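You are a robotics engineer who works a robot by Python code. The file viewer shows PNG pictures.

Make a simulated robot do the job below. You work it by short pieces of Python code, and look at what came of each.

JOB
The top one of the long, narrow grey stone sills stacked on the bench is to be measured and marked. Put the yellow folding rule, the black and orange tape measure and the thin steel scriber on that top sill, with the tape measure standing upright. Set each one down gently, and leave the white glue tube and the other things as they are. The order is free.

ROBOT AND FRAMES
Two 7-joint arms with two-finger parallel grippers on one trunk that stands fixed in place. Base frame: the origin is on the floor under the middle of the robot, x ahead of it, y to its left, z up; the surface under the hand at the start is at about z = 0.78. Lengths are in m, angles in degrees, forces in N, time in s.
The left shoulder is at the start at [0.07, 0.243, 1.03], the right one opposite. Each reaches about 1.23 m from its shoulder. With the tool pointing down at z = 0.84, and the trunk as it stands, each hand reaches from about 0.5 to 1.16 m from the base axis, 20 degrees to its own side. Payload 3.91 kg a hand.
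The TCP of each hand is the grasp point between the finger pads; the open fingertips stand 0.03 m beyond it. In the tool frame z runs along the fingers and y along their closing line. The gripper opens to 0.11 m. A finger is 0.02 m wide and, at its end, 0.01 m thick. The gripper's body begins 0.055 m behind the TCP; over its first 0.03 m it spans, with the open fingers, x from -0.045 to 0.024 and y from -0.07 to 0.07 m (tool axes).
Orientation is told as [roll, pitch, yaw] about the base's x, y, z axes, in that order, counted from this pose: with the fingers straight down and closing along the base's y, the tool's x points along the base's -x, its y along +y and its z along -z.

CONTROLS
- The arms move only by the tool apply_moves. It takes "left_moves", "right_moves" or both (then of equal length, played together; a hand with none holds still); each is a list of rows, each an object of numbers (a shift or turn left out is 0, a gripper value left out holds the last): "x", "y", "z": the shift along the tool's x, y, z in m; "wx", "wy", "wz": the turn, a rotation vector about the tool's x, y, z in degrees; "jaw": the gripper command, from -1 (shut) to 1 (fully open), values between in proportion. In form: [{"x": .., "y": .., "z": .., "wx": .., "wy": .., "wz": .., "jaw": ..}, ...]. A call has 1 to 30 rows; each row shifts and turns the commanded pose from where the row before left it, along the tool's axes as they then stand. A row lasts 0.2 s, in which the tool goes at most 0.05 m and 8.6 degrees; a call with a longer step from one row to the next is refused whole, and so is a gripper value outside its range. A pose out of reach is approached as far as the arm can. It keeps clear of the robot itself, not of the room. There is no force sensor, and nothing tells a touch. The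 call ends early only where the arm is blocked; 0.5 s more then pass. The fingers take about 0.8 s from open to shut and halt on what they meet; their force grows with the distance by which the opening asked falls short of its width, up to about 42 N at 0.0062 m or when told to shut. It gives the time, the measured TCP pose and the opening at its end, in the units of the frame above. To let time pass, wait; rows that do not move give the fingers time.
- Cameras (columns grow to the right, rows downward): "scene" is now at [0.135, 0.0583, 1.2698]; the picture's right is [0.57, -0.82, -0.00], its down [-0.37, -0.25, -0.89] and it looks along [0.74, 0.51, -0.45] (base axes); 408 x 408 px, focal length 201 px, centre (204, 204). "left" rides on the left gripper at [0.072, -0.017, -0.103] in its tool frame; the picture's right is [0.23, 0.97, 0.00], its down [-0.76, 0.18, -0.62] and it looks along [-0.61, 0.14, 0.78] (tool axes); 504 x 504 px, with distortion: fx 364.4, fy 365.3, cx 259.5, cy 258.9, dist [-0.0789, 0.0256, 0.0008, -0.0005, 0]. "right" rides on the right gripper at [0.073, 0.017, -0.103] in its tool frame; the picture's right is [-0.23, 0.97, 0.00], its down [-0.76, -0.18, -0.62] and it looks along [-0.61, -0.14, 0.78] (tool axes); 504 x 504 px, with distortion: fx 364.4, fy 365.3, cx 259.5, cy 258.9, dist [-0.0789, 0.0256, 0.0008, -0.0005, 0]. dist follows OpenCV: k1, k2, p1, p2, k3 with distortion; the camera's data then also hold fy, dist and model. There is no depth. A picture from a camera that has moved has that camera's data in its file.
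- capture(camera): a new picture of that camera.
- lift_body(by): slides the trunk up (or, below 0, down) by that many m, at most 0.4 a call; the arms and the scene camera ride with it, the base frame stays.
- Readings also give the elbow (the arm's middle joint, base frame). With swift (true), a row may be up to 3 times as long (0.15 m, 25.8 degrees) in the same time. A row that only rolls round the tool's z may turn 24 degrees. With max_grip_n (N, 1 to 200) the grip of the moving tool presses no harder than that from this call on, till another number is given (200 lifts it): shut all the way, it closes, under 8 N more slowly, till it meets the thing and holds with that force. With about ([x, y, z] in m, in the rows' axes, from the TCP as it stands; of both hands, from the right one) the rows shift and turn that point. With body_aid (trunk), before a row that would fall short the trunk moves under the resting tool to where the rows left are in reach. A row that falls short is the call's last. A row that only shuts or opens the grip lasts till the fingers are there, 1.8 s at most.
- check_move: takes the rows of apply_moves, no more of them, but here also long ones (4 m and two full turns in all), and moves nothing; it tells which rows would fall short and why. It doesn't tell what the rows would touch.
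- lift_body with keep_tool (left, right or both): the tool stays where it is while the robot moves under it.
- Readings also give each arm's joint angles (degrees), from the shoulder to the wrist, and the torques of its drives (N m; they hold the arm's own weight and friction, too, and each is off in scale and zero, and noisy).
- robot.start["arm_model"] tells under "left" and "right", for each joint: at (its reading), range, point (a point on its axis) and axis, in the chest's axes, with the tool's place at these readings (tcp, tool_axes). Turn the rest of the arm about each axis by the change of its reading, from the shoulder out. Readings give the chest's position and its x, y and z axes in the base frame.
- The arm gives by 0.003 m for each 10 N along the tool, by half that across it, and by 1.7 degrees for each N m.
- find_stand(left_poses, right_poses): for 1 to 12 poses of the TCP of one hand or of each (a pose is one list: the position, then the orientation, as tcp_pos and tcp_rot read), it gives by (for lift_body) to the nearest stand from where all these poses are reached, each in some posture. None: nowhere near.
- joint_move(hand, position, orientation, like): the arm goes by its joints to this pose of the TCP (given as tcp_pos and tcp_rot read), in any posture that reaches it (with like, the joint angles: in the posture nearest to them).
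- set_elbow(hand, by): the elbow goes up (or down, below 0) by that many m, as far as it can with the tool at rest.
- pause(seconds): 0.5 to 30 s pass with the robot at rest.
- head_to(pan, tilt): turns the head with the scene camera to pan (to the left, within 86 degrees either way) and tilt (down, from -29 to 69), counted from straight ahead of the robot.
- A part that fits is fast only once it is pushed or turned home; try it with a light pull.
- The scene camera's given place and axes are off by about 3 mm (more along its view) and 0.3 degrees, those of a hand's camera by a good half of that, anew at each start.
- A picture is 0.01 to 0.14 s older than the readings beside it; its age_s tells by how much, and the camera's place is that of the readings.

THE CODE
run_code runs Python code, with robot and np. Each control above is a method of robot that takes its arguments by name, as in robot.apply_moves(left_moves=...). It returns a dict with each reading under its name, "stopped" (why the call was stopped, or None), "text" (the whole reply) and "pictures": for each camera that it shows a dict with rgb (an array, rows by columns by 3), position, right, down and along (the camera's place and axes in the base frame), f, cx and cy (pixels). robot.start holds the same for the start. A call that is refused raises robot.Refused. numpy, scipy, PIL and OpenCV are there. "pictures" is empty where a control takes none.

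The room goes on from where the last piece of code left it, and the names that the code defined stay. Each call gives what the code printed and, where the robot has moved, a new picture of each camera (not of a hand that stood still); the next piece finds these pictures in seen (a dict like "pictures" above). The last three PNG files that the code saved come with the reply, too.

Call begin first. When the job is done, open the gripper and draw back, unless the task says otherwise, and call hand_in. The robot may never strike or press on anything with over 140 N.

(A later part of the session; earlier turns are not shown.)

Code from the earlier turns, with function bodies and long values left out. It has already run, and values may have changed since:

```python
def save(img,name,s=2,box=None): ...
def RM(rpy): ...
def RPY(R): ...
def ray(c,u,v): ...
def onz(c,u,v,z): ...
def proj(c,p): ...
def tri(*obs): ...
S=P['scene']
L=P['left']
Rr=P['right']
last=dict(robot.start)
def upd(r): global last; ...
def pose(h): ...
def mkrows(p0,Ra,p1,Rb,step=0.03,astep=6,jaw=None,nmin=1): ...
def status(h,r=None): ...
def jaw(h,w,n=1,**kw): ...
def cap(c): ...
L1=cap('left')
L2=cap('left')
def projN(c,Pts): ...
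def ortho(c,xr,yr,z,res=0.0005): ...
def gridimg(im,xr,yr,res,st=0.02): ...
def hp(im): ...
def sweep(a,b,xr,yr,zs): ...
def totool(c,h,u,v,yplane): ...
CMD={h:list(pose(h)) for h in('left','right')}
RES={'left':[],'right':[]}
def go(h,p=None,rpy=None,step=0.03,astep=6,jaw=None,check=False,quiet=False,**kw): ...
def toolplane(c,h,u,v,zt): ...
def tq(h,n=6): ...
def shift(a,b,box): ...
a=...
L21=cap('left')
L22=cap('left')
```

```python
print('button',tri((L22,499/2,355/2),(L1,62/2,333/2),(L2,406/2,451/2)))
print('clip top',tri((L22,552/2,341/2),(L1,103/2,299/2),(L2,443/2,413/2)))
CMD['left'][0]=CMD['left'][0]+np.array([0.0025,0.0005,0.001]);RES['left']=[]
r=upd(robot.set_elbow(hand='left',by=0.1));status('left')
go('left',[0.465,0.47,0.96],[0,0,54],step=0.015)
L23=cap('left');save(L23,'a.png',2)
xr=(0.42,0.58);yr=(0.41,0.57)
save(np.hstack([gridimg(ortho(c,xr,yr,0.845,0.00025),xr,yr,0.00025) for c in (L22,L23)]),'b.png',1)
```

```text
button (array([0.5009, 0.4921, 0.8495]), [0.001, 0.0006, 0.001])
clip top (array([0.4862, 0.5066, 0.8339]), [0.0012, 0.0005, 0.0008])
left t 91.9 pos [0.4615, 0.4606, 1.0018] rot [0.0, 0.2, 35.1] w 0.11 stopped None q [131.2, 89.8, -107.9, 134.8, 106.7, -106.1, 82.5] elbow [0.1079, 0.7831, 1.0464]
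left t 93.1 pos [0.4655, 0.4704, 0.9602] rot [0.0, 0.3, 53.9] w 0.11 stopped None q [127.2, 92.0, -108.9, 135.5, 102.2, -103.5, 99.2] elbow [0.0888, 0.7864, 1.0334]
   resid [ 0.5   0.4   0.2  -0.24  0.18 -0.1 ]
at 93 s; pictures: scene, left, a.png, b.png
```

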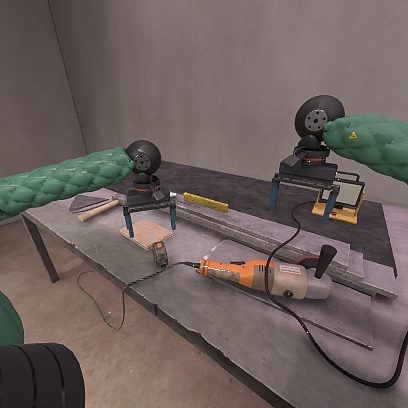

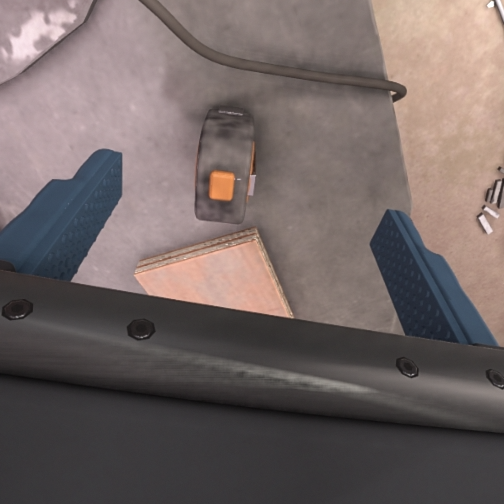

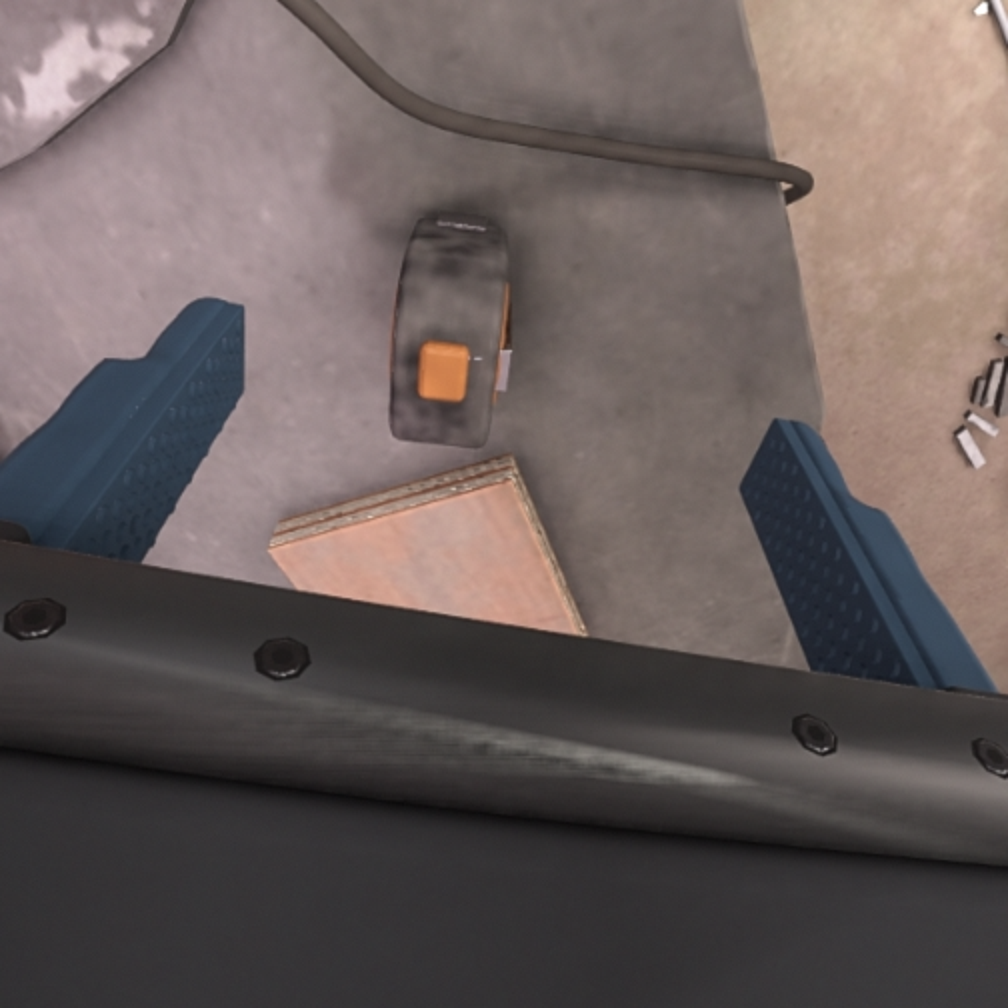

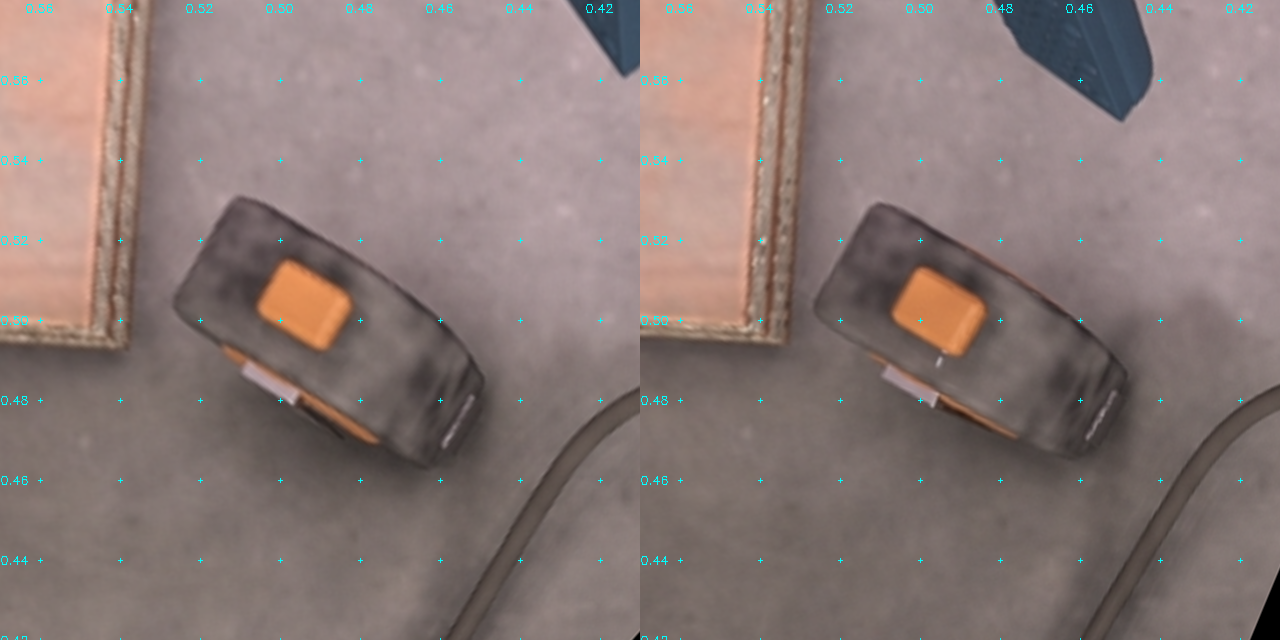

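```python
print('hook',tri((L22,486/2,231/2),(L23,461/2,226/2),(L2,371/2,353/2)))
print('button',tri((L22,499/2,355/2),(L23,443/2,373/2),(L1,62/2,333/2),(L2,406/2,451/2)))
go('left',[0.5016,0.497,0.93],[0,0,58.5],step=0.015,jaw=0.07/0.055-1)
go('left',[0.5016,0.497,0.892],step=0.01)
L24=cap('left');save(L24,'a.png',2)
for u,v in []: pass
```

```text
hook (array([0.4859, 0.4666, 0.791 ]), [0.0013, 0.0014, 0.002])
button (array([0.5004, 0.4925, 0.8506]), [0.0013, 0.0009, 0.0005, 0.0011])
left t 94.5 pos [0.5014, 0.4975, 0.9297] rot [0.0, 0.0, 58.6] w 0.0901 stopped None q [123.4, 91.3, -110.4, 131.1, 97.6, -100.1, 99.1] elbow [0.0982, 0.7814, 1.0331]
   resid [-0.2  0.5 -0.3  0.   0.   0.1]
left t 95.9 pos [0.5004, 0.4973, 0.892] rot [-0.2, 0.2, 58.5] w 0.07 stopped None q [119.9, 92.1, -111.7, 131.7, 94.4, -96.4, 98.6] elbow [0.0879, 0.7852, 1.0248]
   resid [-1.2   0.3   0.   -0.28 -0.07  0.  ]
at 96 s; pictures: scene, left, a.png
```

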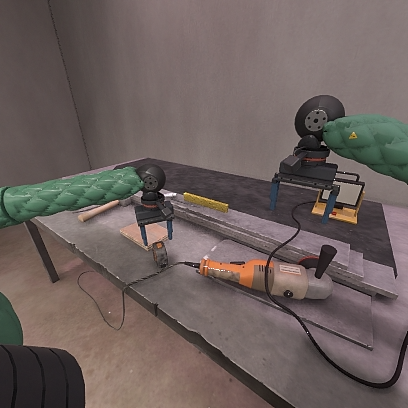

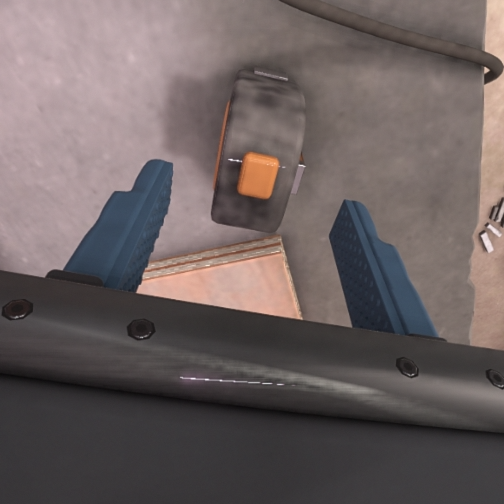

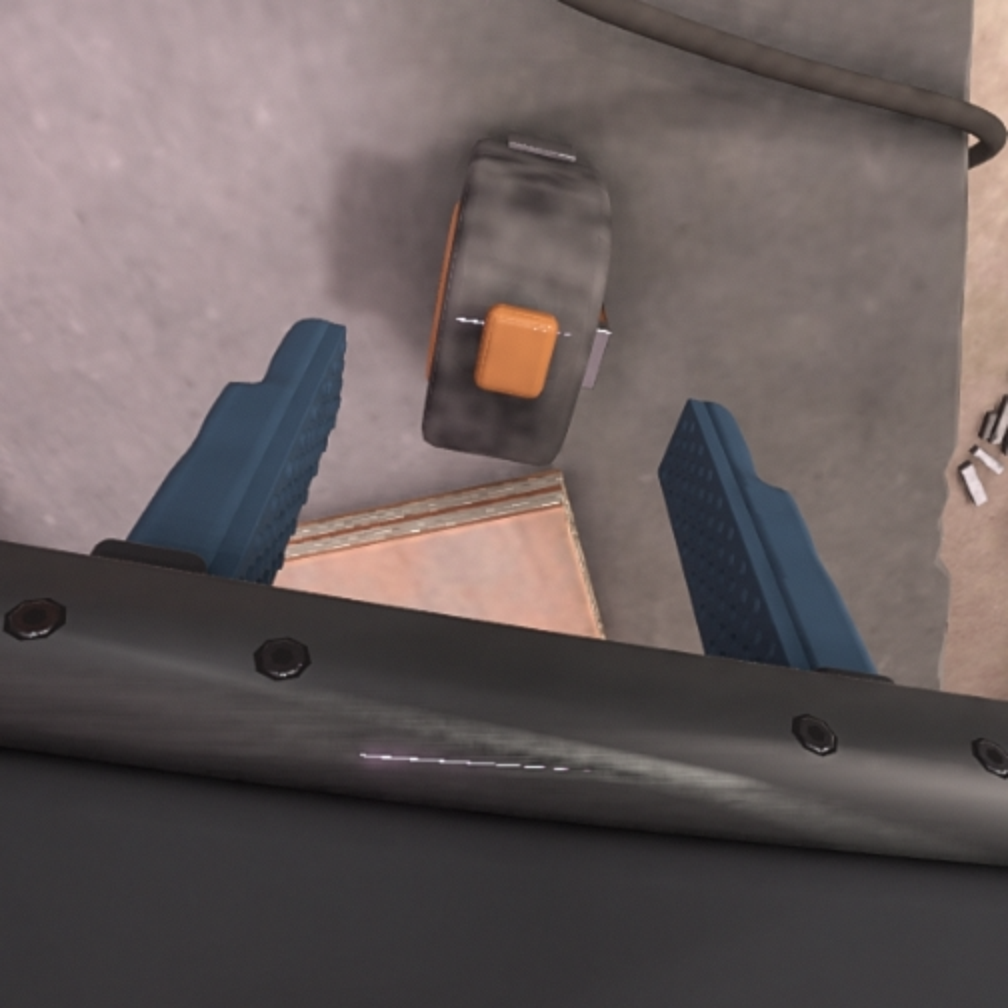

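```python
for n,(u,v,z) in dict(button=(517,352,.85),clip_out1=(610,333,.834),clip_out2=(593,388,.834),disc=(430,375,.83),hookL=(509,143,.791),hookR=(576,158,.791),backL=(422,438,.835),backR=(553,462,.835)).items():
    print(n,toolplane(L24,'left',u/2,v/2,0.892-z))
go('left',[0.5016,0.497,0.855],step=0.008)
L25=cap('left');save(L25,'a.png',2)
```

```text
button [ 0.0031 -0.0013  0.042 ]
clip_out1 [0.0055 0.0208 0.058 ]
clip_out2 [-0.0096  0.0211  0.058 ]
disc [-0.0175 -0.0191  0.062 ]
hookL [ 0.0325 -0.0104  0.101 ]
hookR [0.033  0.0074 0.101 ]
backL [-0.0333 -0.0182  0.057 ]
backR [-0.0327  0.0169  0.057 ]
left t 97.2 pos [0.5004, 0.4976, 0.8557] rot [-0.2, 0.2, 58.5] w 0.07 stopped None q [116.5, 92.5, -113.1, 132.0, 91.2, -92.9, 98.3] elbow [0.0881, 0.7848, 1.0247]
   resid [-1.2   0.6   0.7  -0.28 -0.07  0.  ]
at 97 s; pictures: scene, left, a.png
```

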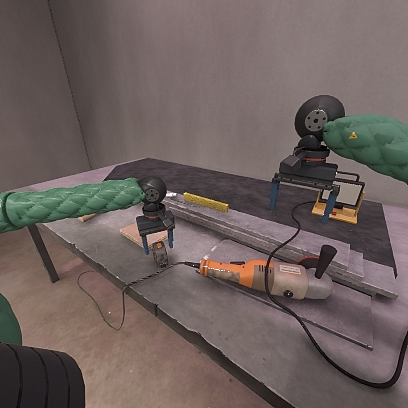

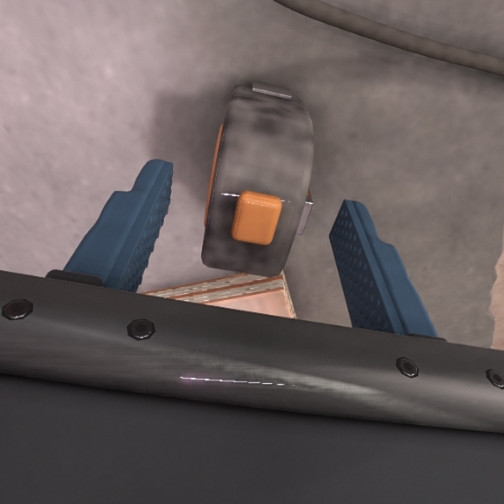

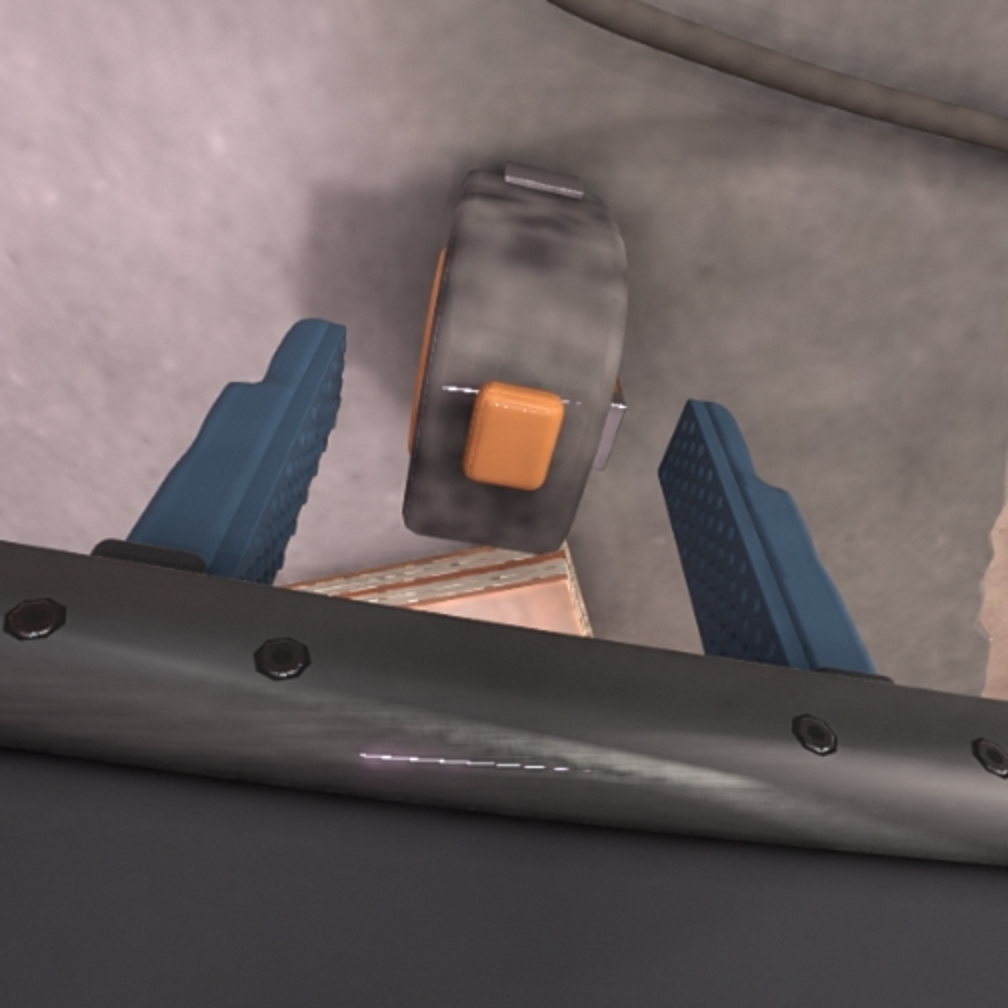

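```python
go('left',[0.5016,0.4975,0.832],step=0.006)
L26a=cap('left')
jaw('left',0.048)
jaw('left',0.0,max_grip_n=20)
L26=cap('left')
go('left',[0.5016,0.4975,0.846],step=0.004)
L27=cap('left')
save(np.hstack([c['rgb'][50:330,130:400] for c in (L26a,L26,L27)]),'a.png',1.9)
```

```text
left t 98.4 pos [0.5026, 0.4971, 0.8324] rot [-0.2, 0.2, 58.5] w 0.07 stopped None q [114.3, 92.4, -114.1, 131.9, 89.1, -90.4, 98.3] elbow [0.0858, 0.7813, 1.0221]
   resid [ 1.   -0.4   0.4  -0.28 -0.07  0.  ]
left t 100.0 pos [0.5023, 0.4974, 0.8329] rot [-0.3, 0.2, 58.5] w 0.05 stopped None q [114.1, 92.5, -113.9, 132.0, 89.1, -90.4, 98.2] elbow [0.0866, 0.7856, 1.0207]
left t 101.2 pos [0.5023, 0.4973, 0.8326] rot [-0.1, 0.4, 58.5] w 0.0403 stopped None q [114.0, 92.4, -113.8, 131.8, 89.3, -90.5, 98.2] elbow [0.0866, 0.7856, 1.0207]
left t 102.5 pos [0.5016, 0.4966, 0.8465] rot [-0.1, 0.4, 58.5] w 0.0403 stopped None q [114.5, 92.4, -112.4, 131.9, 90.5, -91.8, 98.2] elbow [0.0868, 0.7862, 1.0242]
   resid [ 0.   -0.9   0.5  -0.39  0.12  0.  ]
at 102 s; pictures: scene, left, a.png
```

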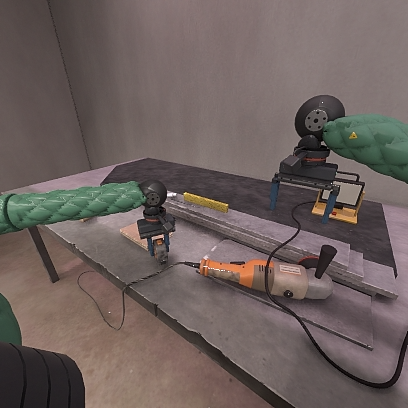

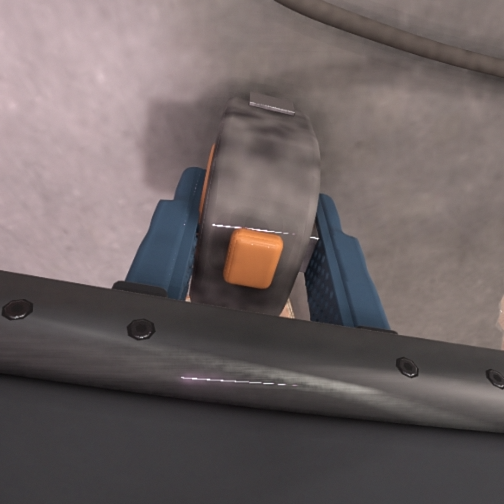

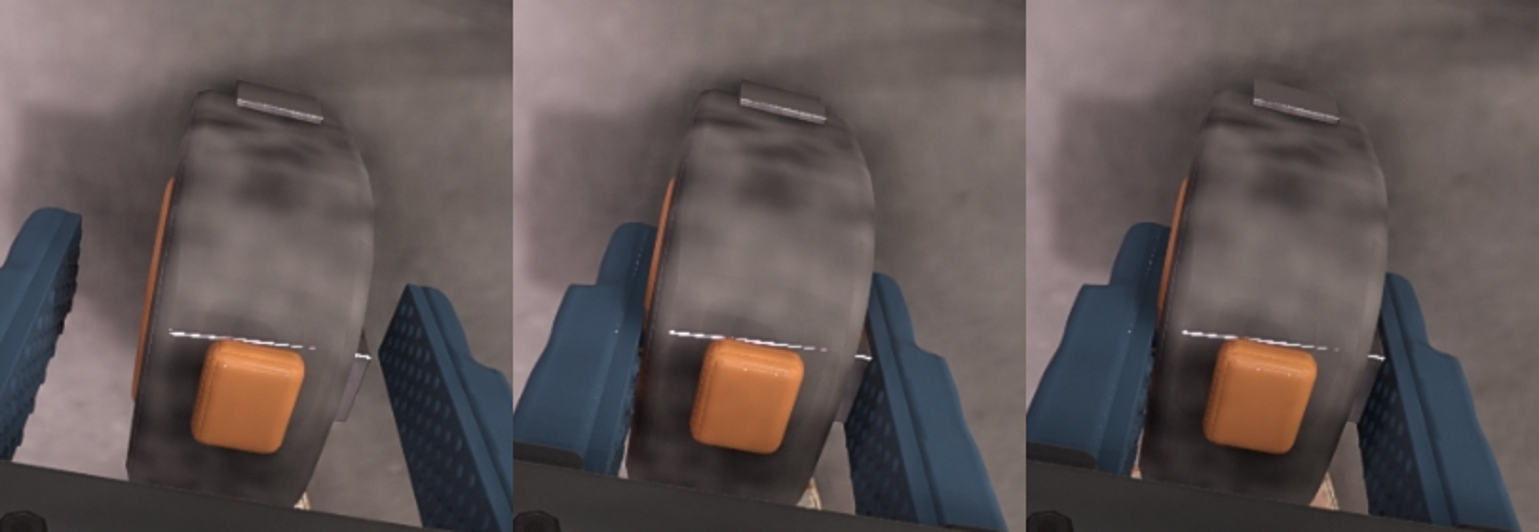

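```python
CMD['right']=list(pose('right'))
go('right',[0.62,-0.10,1.10],step=0.03)
go('left',[0.5016,0.4975,1.0],step=0.02)
go('left',[0.795,0.315,1.0],[0,0,90],check=True)
go('left',[0.795,0.315,1.0],[0,0,90],step=0.02,astep=4)
L28=cap('left');save(L28,'a.png',2)
```

```text
right t 105.2 pos [0.6174, -0.1033, 1.1025] rot [-0.1, 0.0, 0.0] w 0.1099 stopped None q [110.0, 41.5, -82.3, 115.7, -67.3, 101.7, -102.4] elbow [0.4748, -0.572, 1.1803]
   resid [-2.6 -3.3  2.5  0.  -0.   0.1]
left t 107.4 pos [0.5007, 0.4969, 0.9996] rot [-0.2, 0.1, 58.5] w 0.0403 stopped None q [119.7, 89.3, -98.4, 128.6, 103.7, -105.8, 99.8] elbow [0.1101, 0.7827, 1.0478]
   resid [-0.9  -0.6  -0.4  -0.19 -0.12  0.  ]
every row is in reach
left t 111.4 pos [0.7939, 0.3162, 1.003] rot [-0.2, 0.0, 89.8] w 0.0403 stopped None q [112.0, 52.0, -101.5, 98.5, 103.6, -93.5, 135.6] elbow [0.4079, 0.6453, 1.1585]
   resid [-1.1  1.2  3.  -0.  -0.2 -0.2]
at 111 s; pictures: scene, right, left, a.png
```

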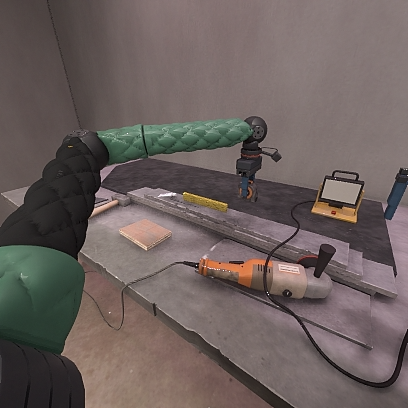

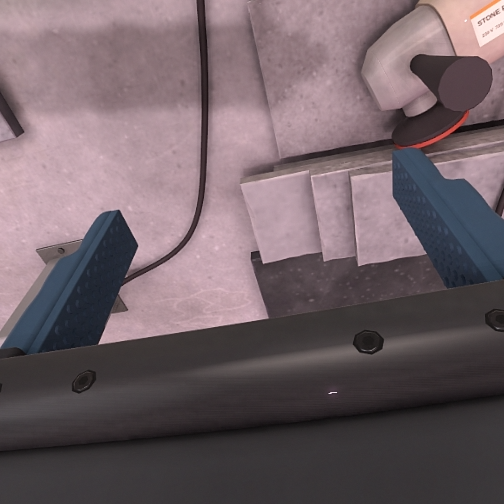

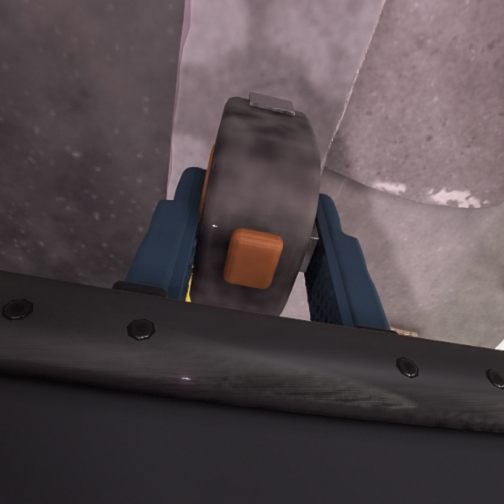

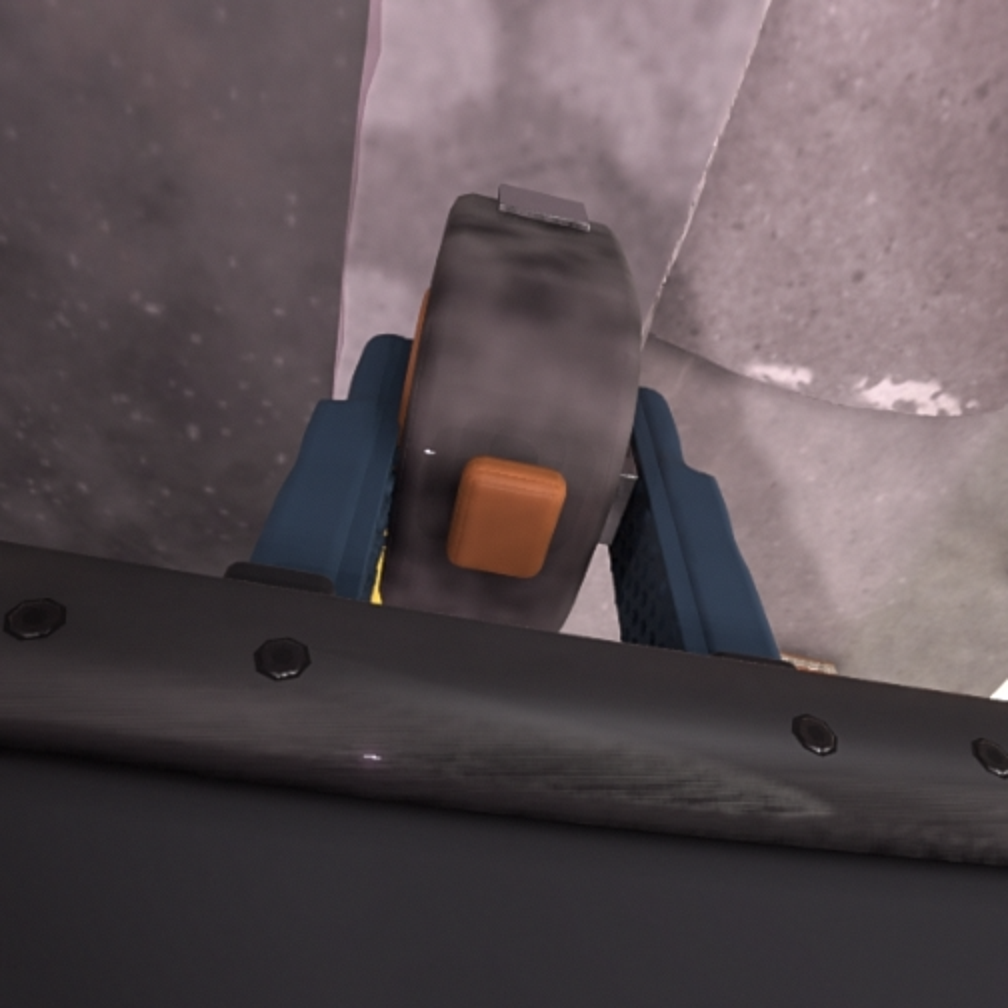

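```python
for z in (0.95,0.935,0.922):
    go('left',[0.795,0.315,z],step=0.012)
L29=cap('left');save(L29,'a.png',2)
xr=(0.70,0.90);yr=(0.2,0.45)
save(gridimg(ortho(L29,xr,yr,0.86,0.00025),xr,yr,0.00025),'b.png',1)
print(shift(L26['rgb'],L29['rgb'],(222,222,290,295)))
```

```text
left t 112.8 pos [0.7955, 0.3165, 0.9529] rot [-0.2, 0.0, 89.8] w 0.0403 stopped None q [108.8, 52.6, -102.6, 100.0, 101.0, -90.0, 136.0] elbow [0.4122, 0.6502, 1.1385]
   resid [ 0.5  1.5  2.9 -0.  -0.2 -0.2]
left t 113.7 pos [0.795, 0.3144, 0.9367] rot [-0.2, 0.1, 89.8] w 0.0403 stopped None q [107.7, 52.6, -102.8, 100.3, 100.2, -89.1, 136.3] elbow [0.4128, 0.6497, 1.132]
   resid [ 0.  -0.6  1.7 -0.1 -0.2 -0.2]
left t 114.3 pos [0.7956, 0.3161, 0.9223] rot [-0.2, 0.0, 89.8] w 0.0403 stopped None q [108.0, 52.7, -104.3, 100.6, 100.1, -87.7, 136.3] elbow [0.411, 0.6519, 1.1311]
   resid [ 0.6  1.1  0.3 -0.  -0.2 -0.2]
[0.11 0.93]
at 114 s; pictures: scene, left, a.png, b.png
```

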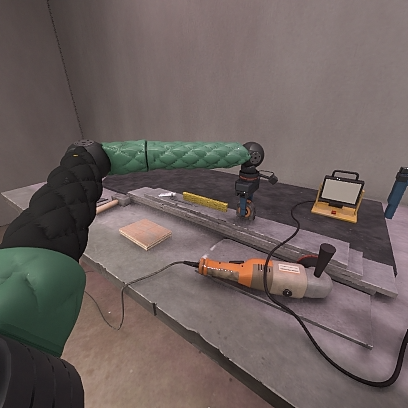

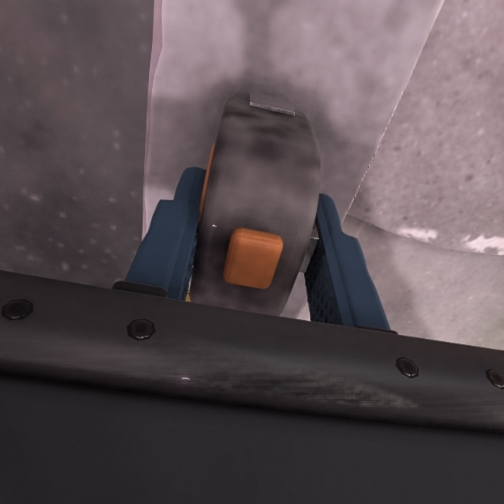

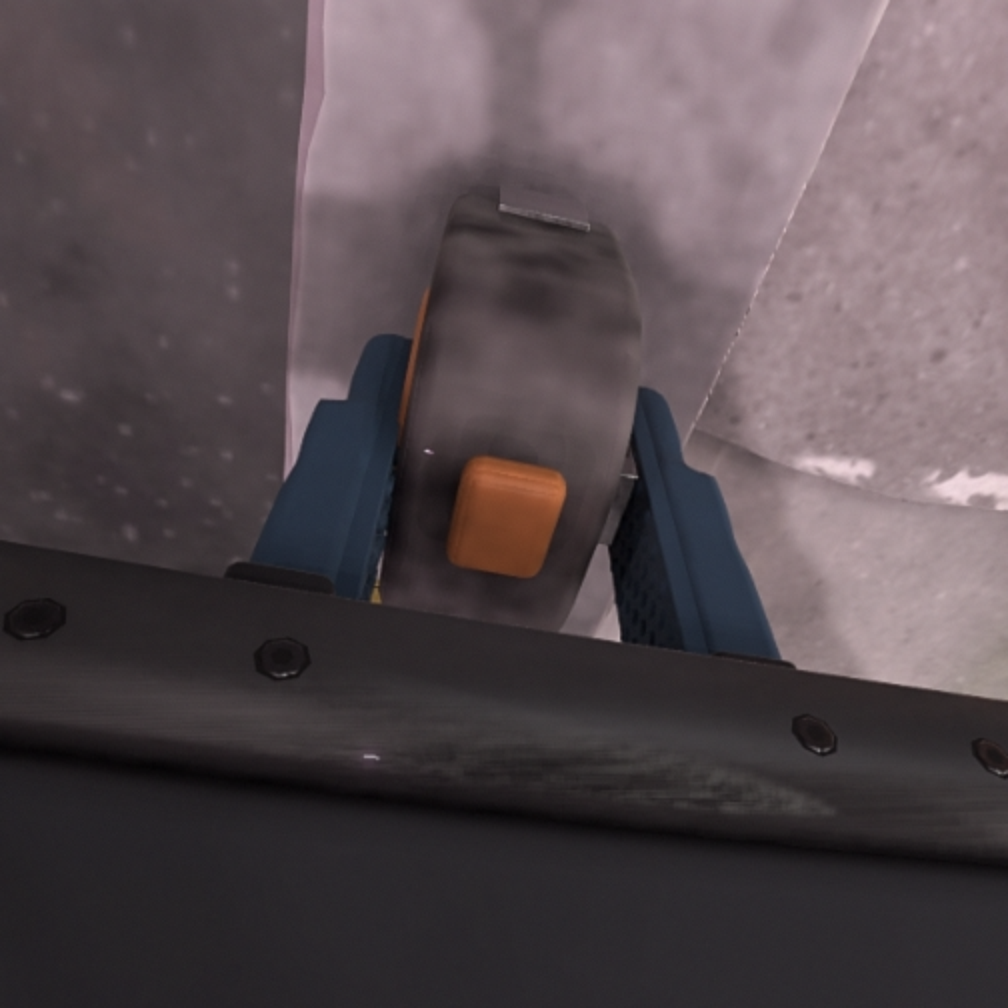

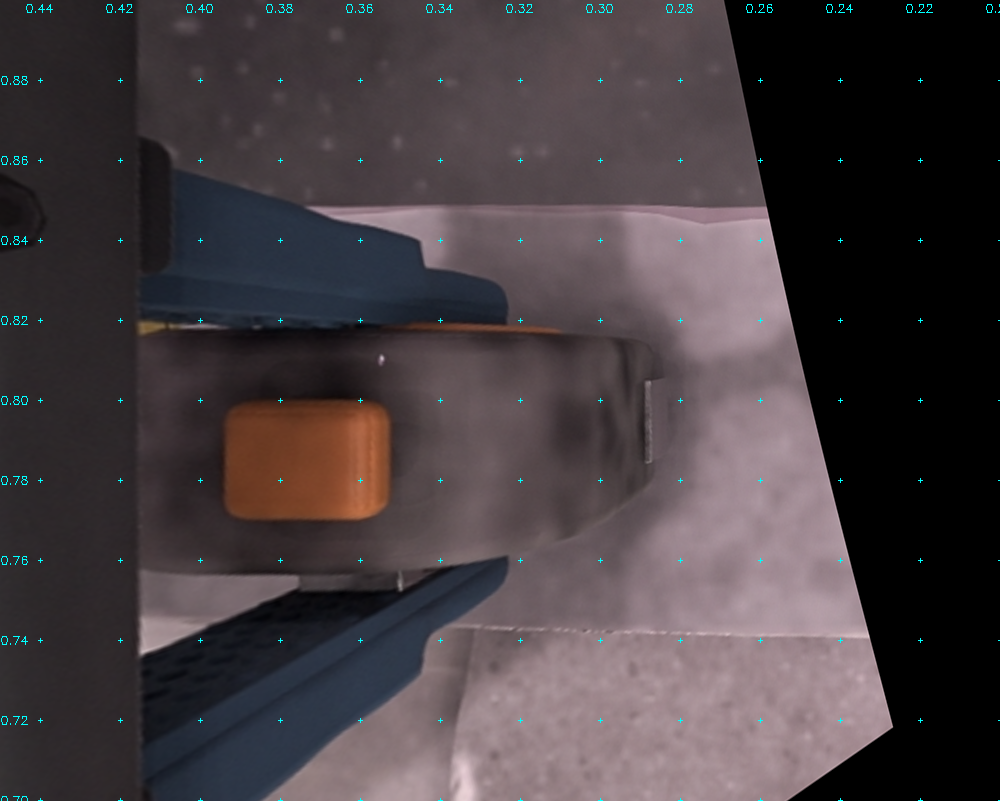

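```python
go('left',[0.7945,0.315,0.916],step=0.002)
a=cap('left')['rgb']
for z in (0.914,0.9125,0.9112,0.910):
    go('left',[0.7945,0.315,z],step=0.001);b=cap('left')['rgb']
    print(last['left_joint torques'],'bg',shift(a,b,(390,180,500,280)),shift(a,b,(10,120,130,260)),'tape',shift(a,b,(222,222,290,295)));a=b
```

```text
left t 115.5 pos [0.7951, 0.3152, 0.9165] rot [-0.2, 0.0, 89.8] w 0.0403 stopped None q [107.5, 52.7, -104.3, 100.6, 99.8, -87.4, 136.3] elbow [0.4122, 0.6486, 1.1254]
   resid [ 0.6  0.2  0.5 -0.  -0.2 -0.2]
left t 116.3 pos [0.7943, 0.3155, 0.9161] rot [-0.2, 0.0, 89.8] w 0.0403 stopped None q [107.4, 52.7, -104.3, 100.7, 99.7, -87.4, 136.4] elbow [0.4122, 0.6486, 1.1254]
   resid [-0.2  0.5  2.1 -0.  -0.2 -0.2]
[39.72, -11.65, 25.57, -4.44, 0.11, 0.19, -0.23] bg [0.88 0.17] [-1.31 -0.1 ] tape [-0.04 -0.04]
left t 116.9 pos [0.7931, 0.3165, 0.9138] rot [-0.2, 0.0, 89.8] w 0.0403 stopped None q [107.3, 52.7, -104.3, 100.8, 99.6, -87.2, 136.4] elbow [0.4111, 0.6541, 1.1269]
   resid [-1.4  1.5  1.3 -0.  -0.2 -0.2]
[39.52, -10.69, 24.85, -3.56, 0.12, 0.37, -0.41] bg [0.97 1.02] [-0.96  0.96] tape [-0.02 -0.07]
left t 117.4 pos [0.7944, 0.3153, 0.913] rot [-0.2, 0.0, 89.8] w 0.0403 stopped None q [107.3, 52.8, -104.3, 100.7, 99.5, -87.2, 136.4] elbow [0.4131, 0.6514, 1.1227]
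   resid [-0.1  0.3  1.8 -0.  -0.2 -0.2]
[39.7, -9.02, 24.85, -4.09, 0.26, 0.25, -0.23] bg [0.79 0.75] [-0.86  0.68] tape [0.   0.15]
left t 118.0 pos [0.794, 0.3163, 0.9116] rot [-0.1, 0.2, 90.0] w 0.0403 stopped None q [107.2, 52.8, -104.2, 100.8, 99.5, -87.0, 136.4] elbow [0.4131, 0.6514, 1.1227]
   resid [-0.5  1.3  1.6 -0.2 -0.1  0. ]
[38.53, -9.61, 25.49, -2.06, 0.39, 0.15, -0.35] bg [0.59 1.37] [0.4  1.39] tape [-0.   -0.01]
at 118 s; pictures: scene, left
```

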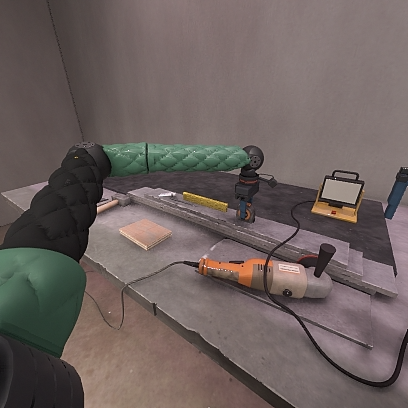

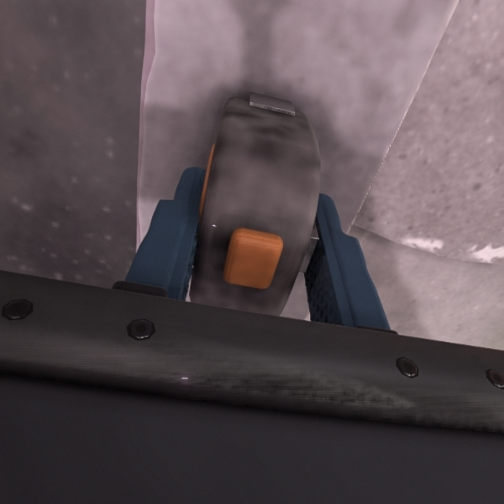

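```python
for z in (0.9088,):
    go('left',[0.7945,0.315,z],step=0.001);b=cap('left')['rgb']
    print(last['left_joint torques'],'bg',shift(a,b,(390,180,500,280)),shift(a,b,(10,120,130,260)),'tape',shift(a,b,(222,222,290,295)));a=b
```

```text
left t 118.5 pos [0.7941, 0.3164, 0.9115] rot [0.0, 0.3, 90.0] w 0.0403 stopped None q [107.1, 52.8, -104.2, 100.6, 99.7, -87.1, 136.3] elbow [0.4127, 0.6525, 1.1251]
   resid [-0.4  1.4  2.7 -0.3  0.   0. ]
[37.14, -10.55, 22.16, -2.93, 0.1, 0.26, -0.3] bg [-0.85  0.16] [-1.2   0.54] tape [ 0.02 -0.05]
at 119 s; pictures: scene
```

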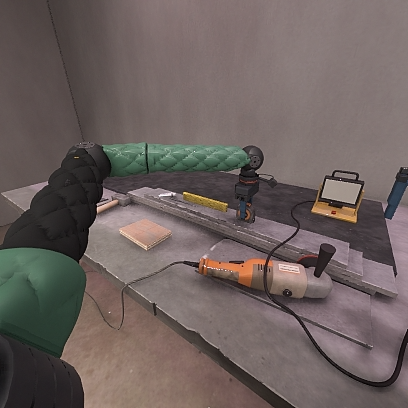

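```python
go('left',[0.7945,0.315,0.9097],step=0.001)
jaw('left',0.045)
c1=cap('left')
jaw('left',0.07)
c2=cap('left')
go('left',[0.7945,0.315,0.97],step=0.008)
go('left',[0.7945,0.315,1.04],step=0.02)
save(np.hstack([a[50:330,130:400]]+[c['rgb'][50:330,130:400] for c in (c1,c2)]),'a.png',1.9)
```

```text
left t 119.0 pos [0.7941, 0.3164, 0.9115] rot [0.0, 0.3, 90.0] w 0.0403 stopped None q [107.1, 52.8, -104.2, 100.6, 99.7, -87.1, 136.3] elbow [0.4127, 0.6525, 1.1251]
   resid [-0.4  1.4  1.8 -0.3  0.   0. ]
left t 119.6 pos [0.7947, 0.3161, 0.9118] rot [0.0, 0.4, 89.9] w 0.0456 stopped None q [107.0, 52.8, -104.2, 100.6, 99.7, -87.0, 136.2] elbow [0.4127, 0.6525, 1.1251]
left t 120.4 pos [0.7945, 0.3142, 0.9122] rot [0.0, 0.4, 89.9] w 0.0706 stopped None q [107.0, 52.7, -104.1, 100.5, 99.8, -87.1, 136.2] elbow [0.4127, 0.6525, 1.1251]
left t 122.4 pos [0.7948, 0.3152, 0.9707] rot [0.0, 0.4, 89.9] w 0.0706 stopped None q [110.4, 52.2, -102.6, 99.2, 102.7, -91.1, 135.6] elbow [0.4106, 0.6467, 1.1468]
   resid [ 0.3  0.2  0.7 -0.4  0.  -0.1]
left t 123.8 pos [0.7949, 0.3165, 1.0402] rot [0.0, 0.4, 89.8] w 0.0706 stopped None q [114.1, 51.1, -100.6, 96.6, 105.8, -95.9, 134.8] elbow [0.4097, 0.6433, 1.1726]
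   resid [ 0.4  1.5  0.2 -0.4  0.  -0.2]
at 124 s; pictures: scene, left, a.png
```

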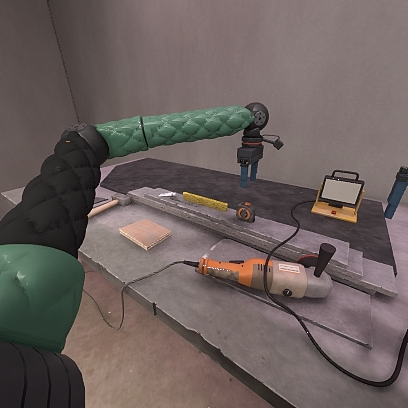

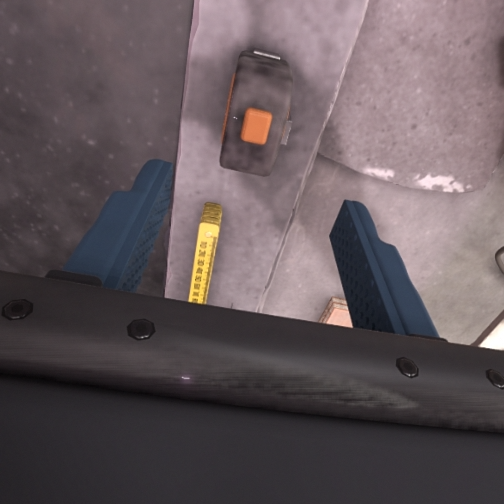

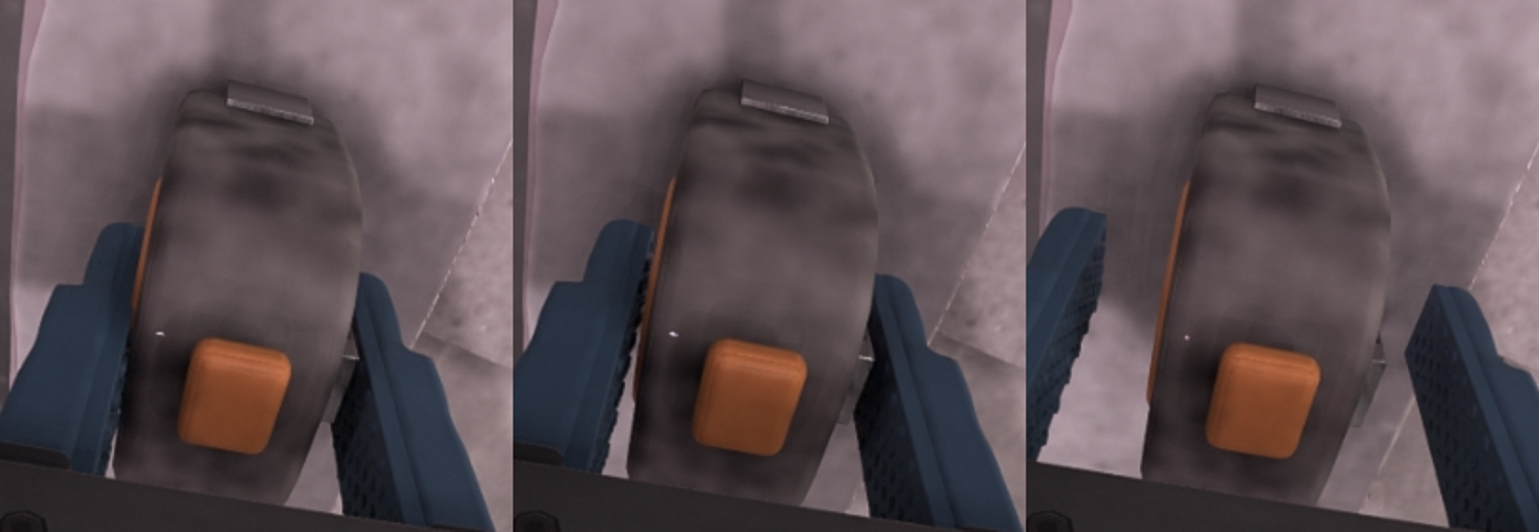

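```python
go('left',[0.7945,0.315,1.09],step=0.02,jaw=1)
go('left',[0.62,0.52,1.15],[0,0,0],check=True)
go('left',[0.62,0.52,1.15],[0,0,0],step=0.025,astep=6)
F1=cap('left');save(F1,'a.png',2)
go('left',[0.5313,0.7558,1.1129],[0,0,0],step=0.03)
upd(robot.pause(seconds=2))
F2=cap('left');SF=cap('scene')
save(np.hstack([L['rgb'],F2['rgb']]),'b.png',1.4)
save(np.vstack([S['rgb'][160:330,50:408],SF['rgb'][160:330,50:408]]),'c.png',3.5)
```

```text
left t 124.9 pos [0.7946, 0.3136, 1.0902] rot [-0.2, 0.2, 89.8] w 0.1099 stopped None q [116.9, 50.1, -99.5, 94.6, 107.5, -99.1, 134.4] elbow [0.4089, 0.6334, 1.1914]
   resid [ 0.1 -1.4  0.2 -0.2 -0.2 -0.2]
every row is in reach
left t 128.5 pos [0.6201, 0.521, 1.1487] rot [-0.4, 0.0, 0.1] w 0.1099 stopped None q [119.8, 74.4, -89.6, 106.5, 107.1, -114.7, 36.1] elbow [0.2262, 0.752, 1.1235]
   resid [ 0.1  1.  -1.3 -0.4 -0.   0.1]
left t 130.7 pos [0.5543, 0.6948, 1.1221] rot [-0.3, 0.0, 0.2] w 0.1099 stopped None q [168.8, 85.8, -140.2, 101.6, 100.8, -116.4, 16.3] elbow [0.1085, 0.7791, 1.0837]
   resid [ 23.  -61.    9.2  -0.3  -0.    0.2]
at 133 s; pictures: scene, left, a.png, b.png, c.png
```

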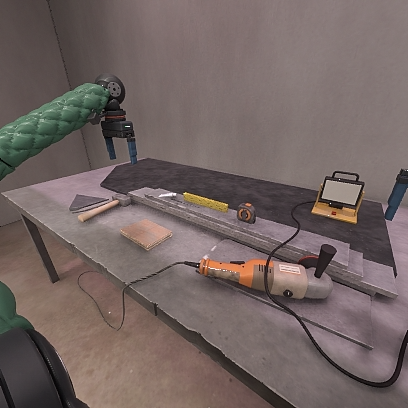

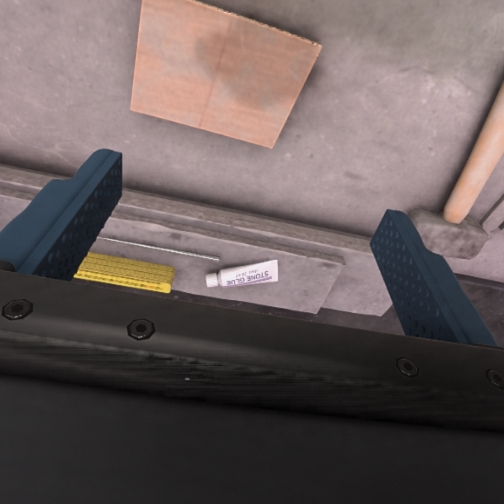

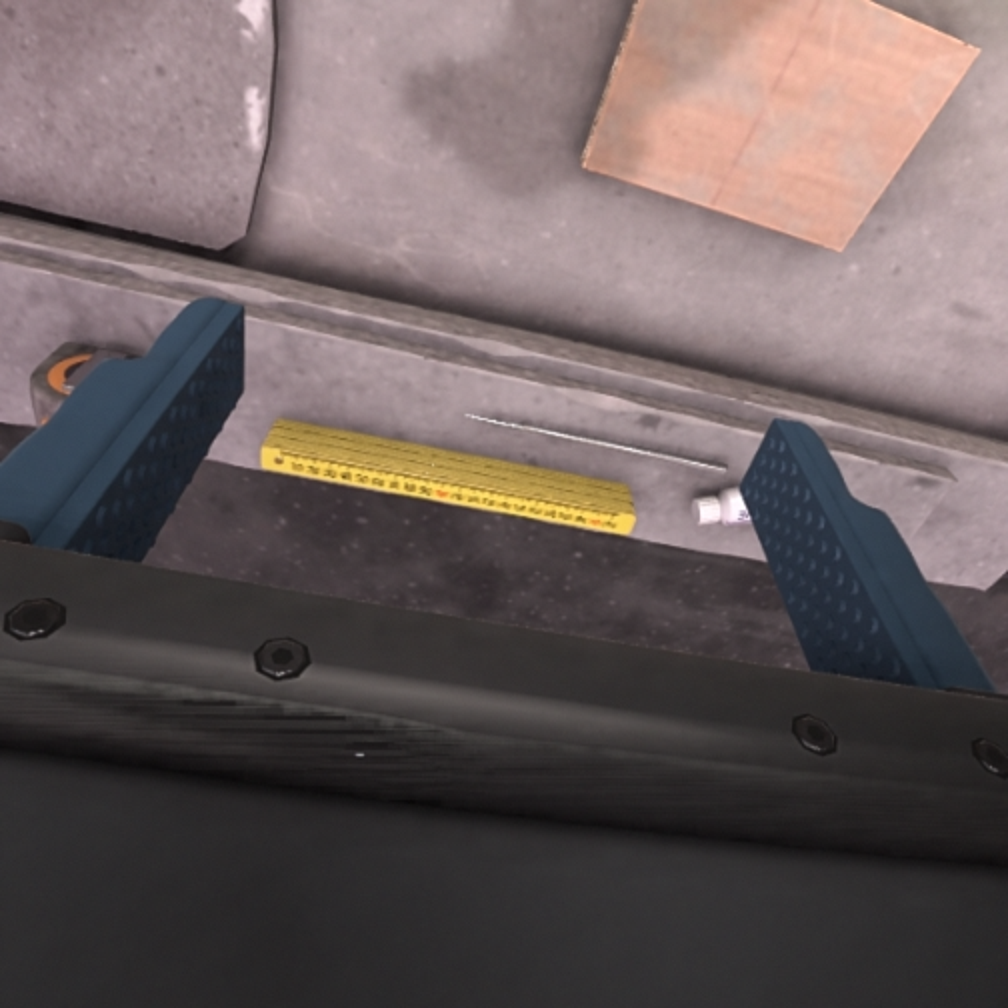

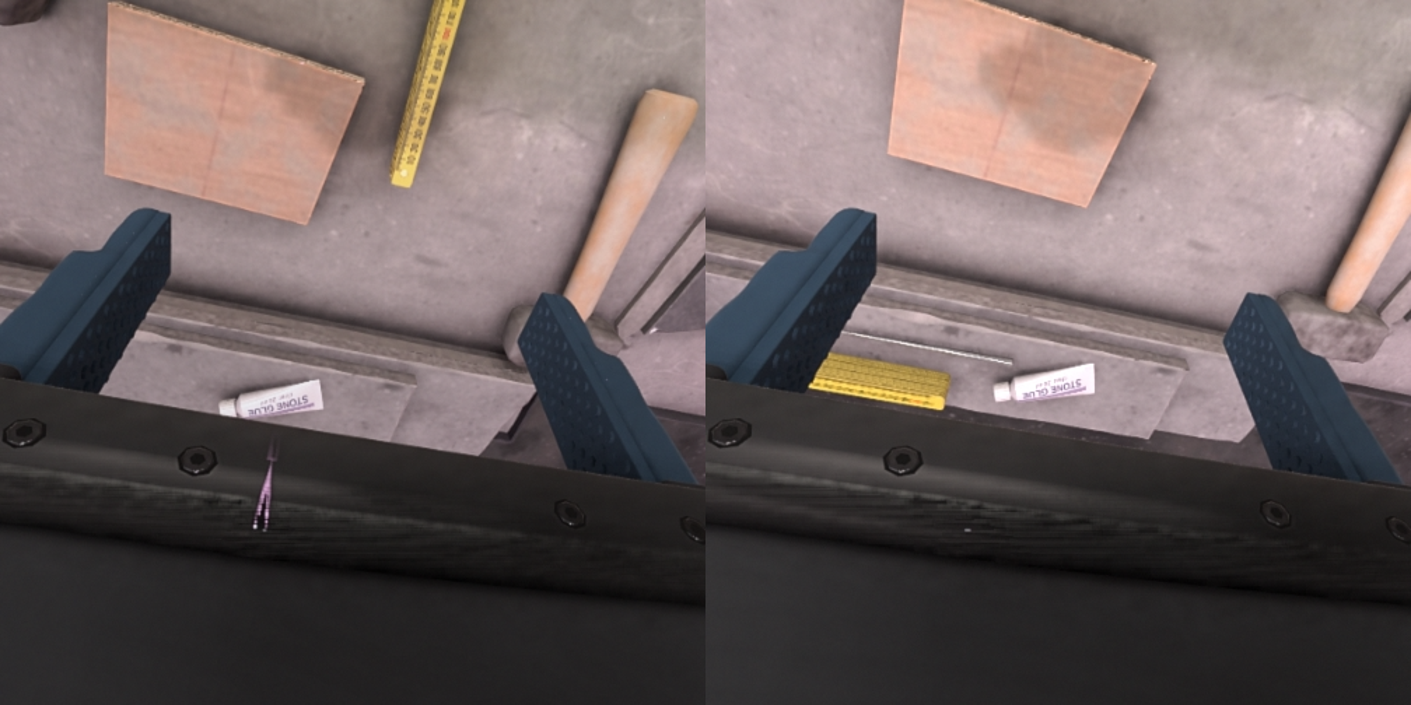

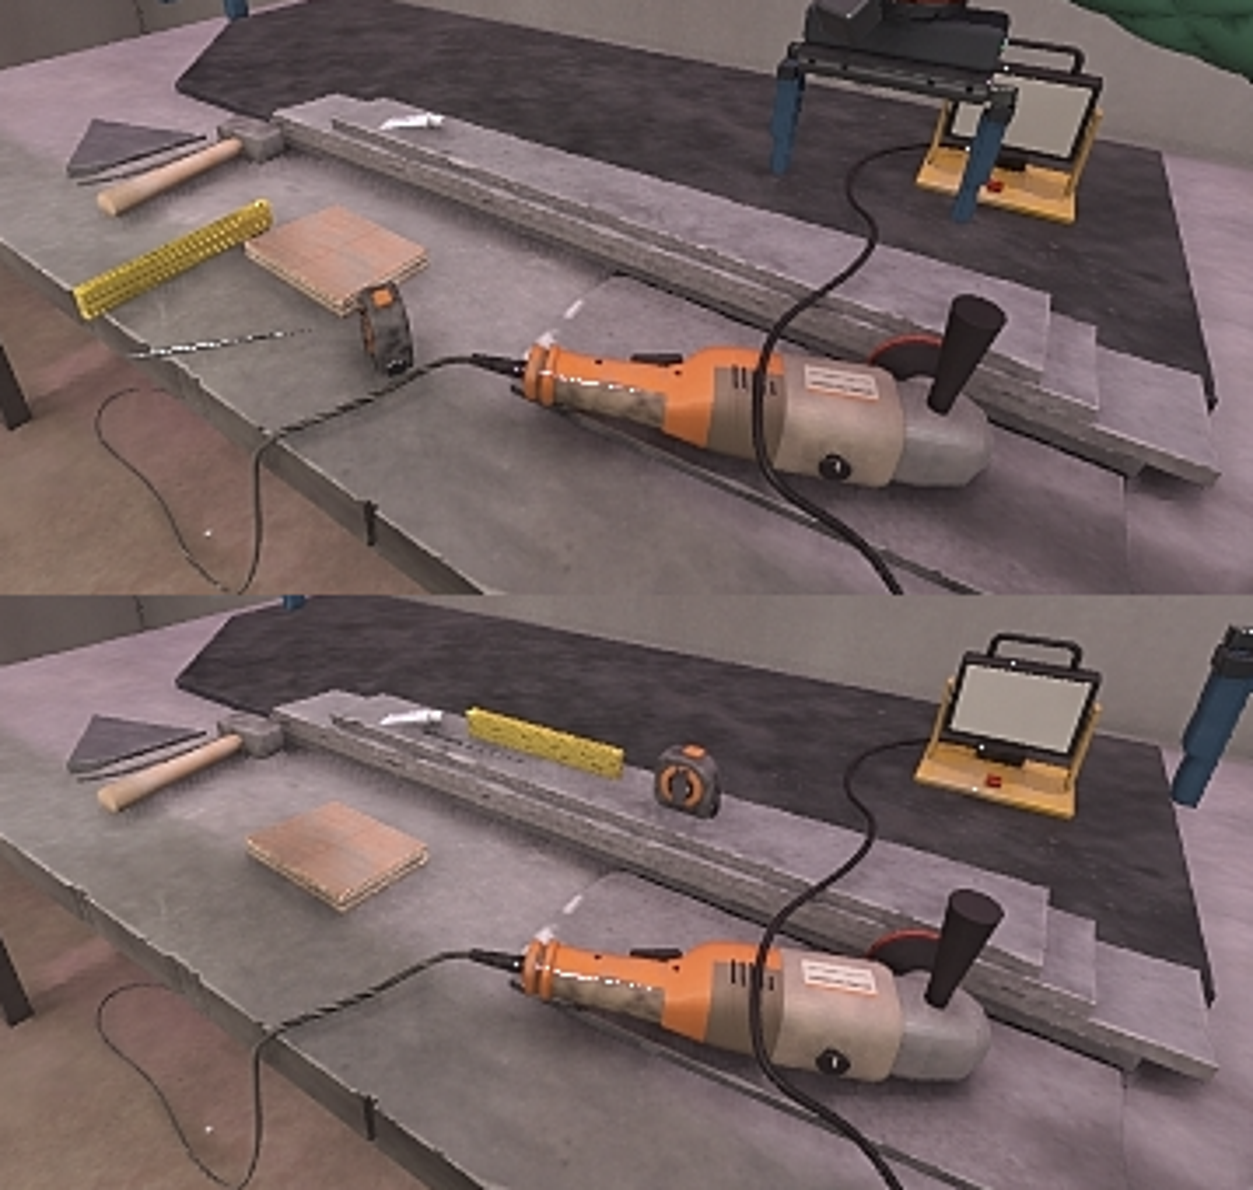

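Request:
hand_in()

```text
Handed in.
```

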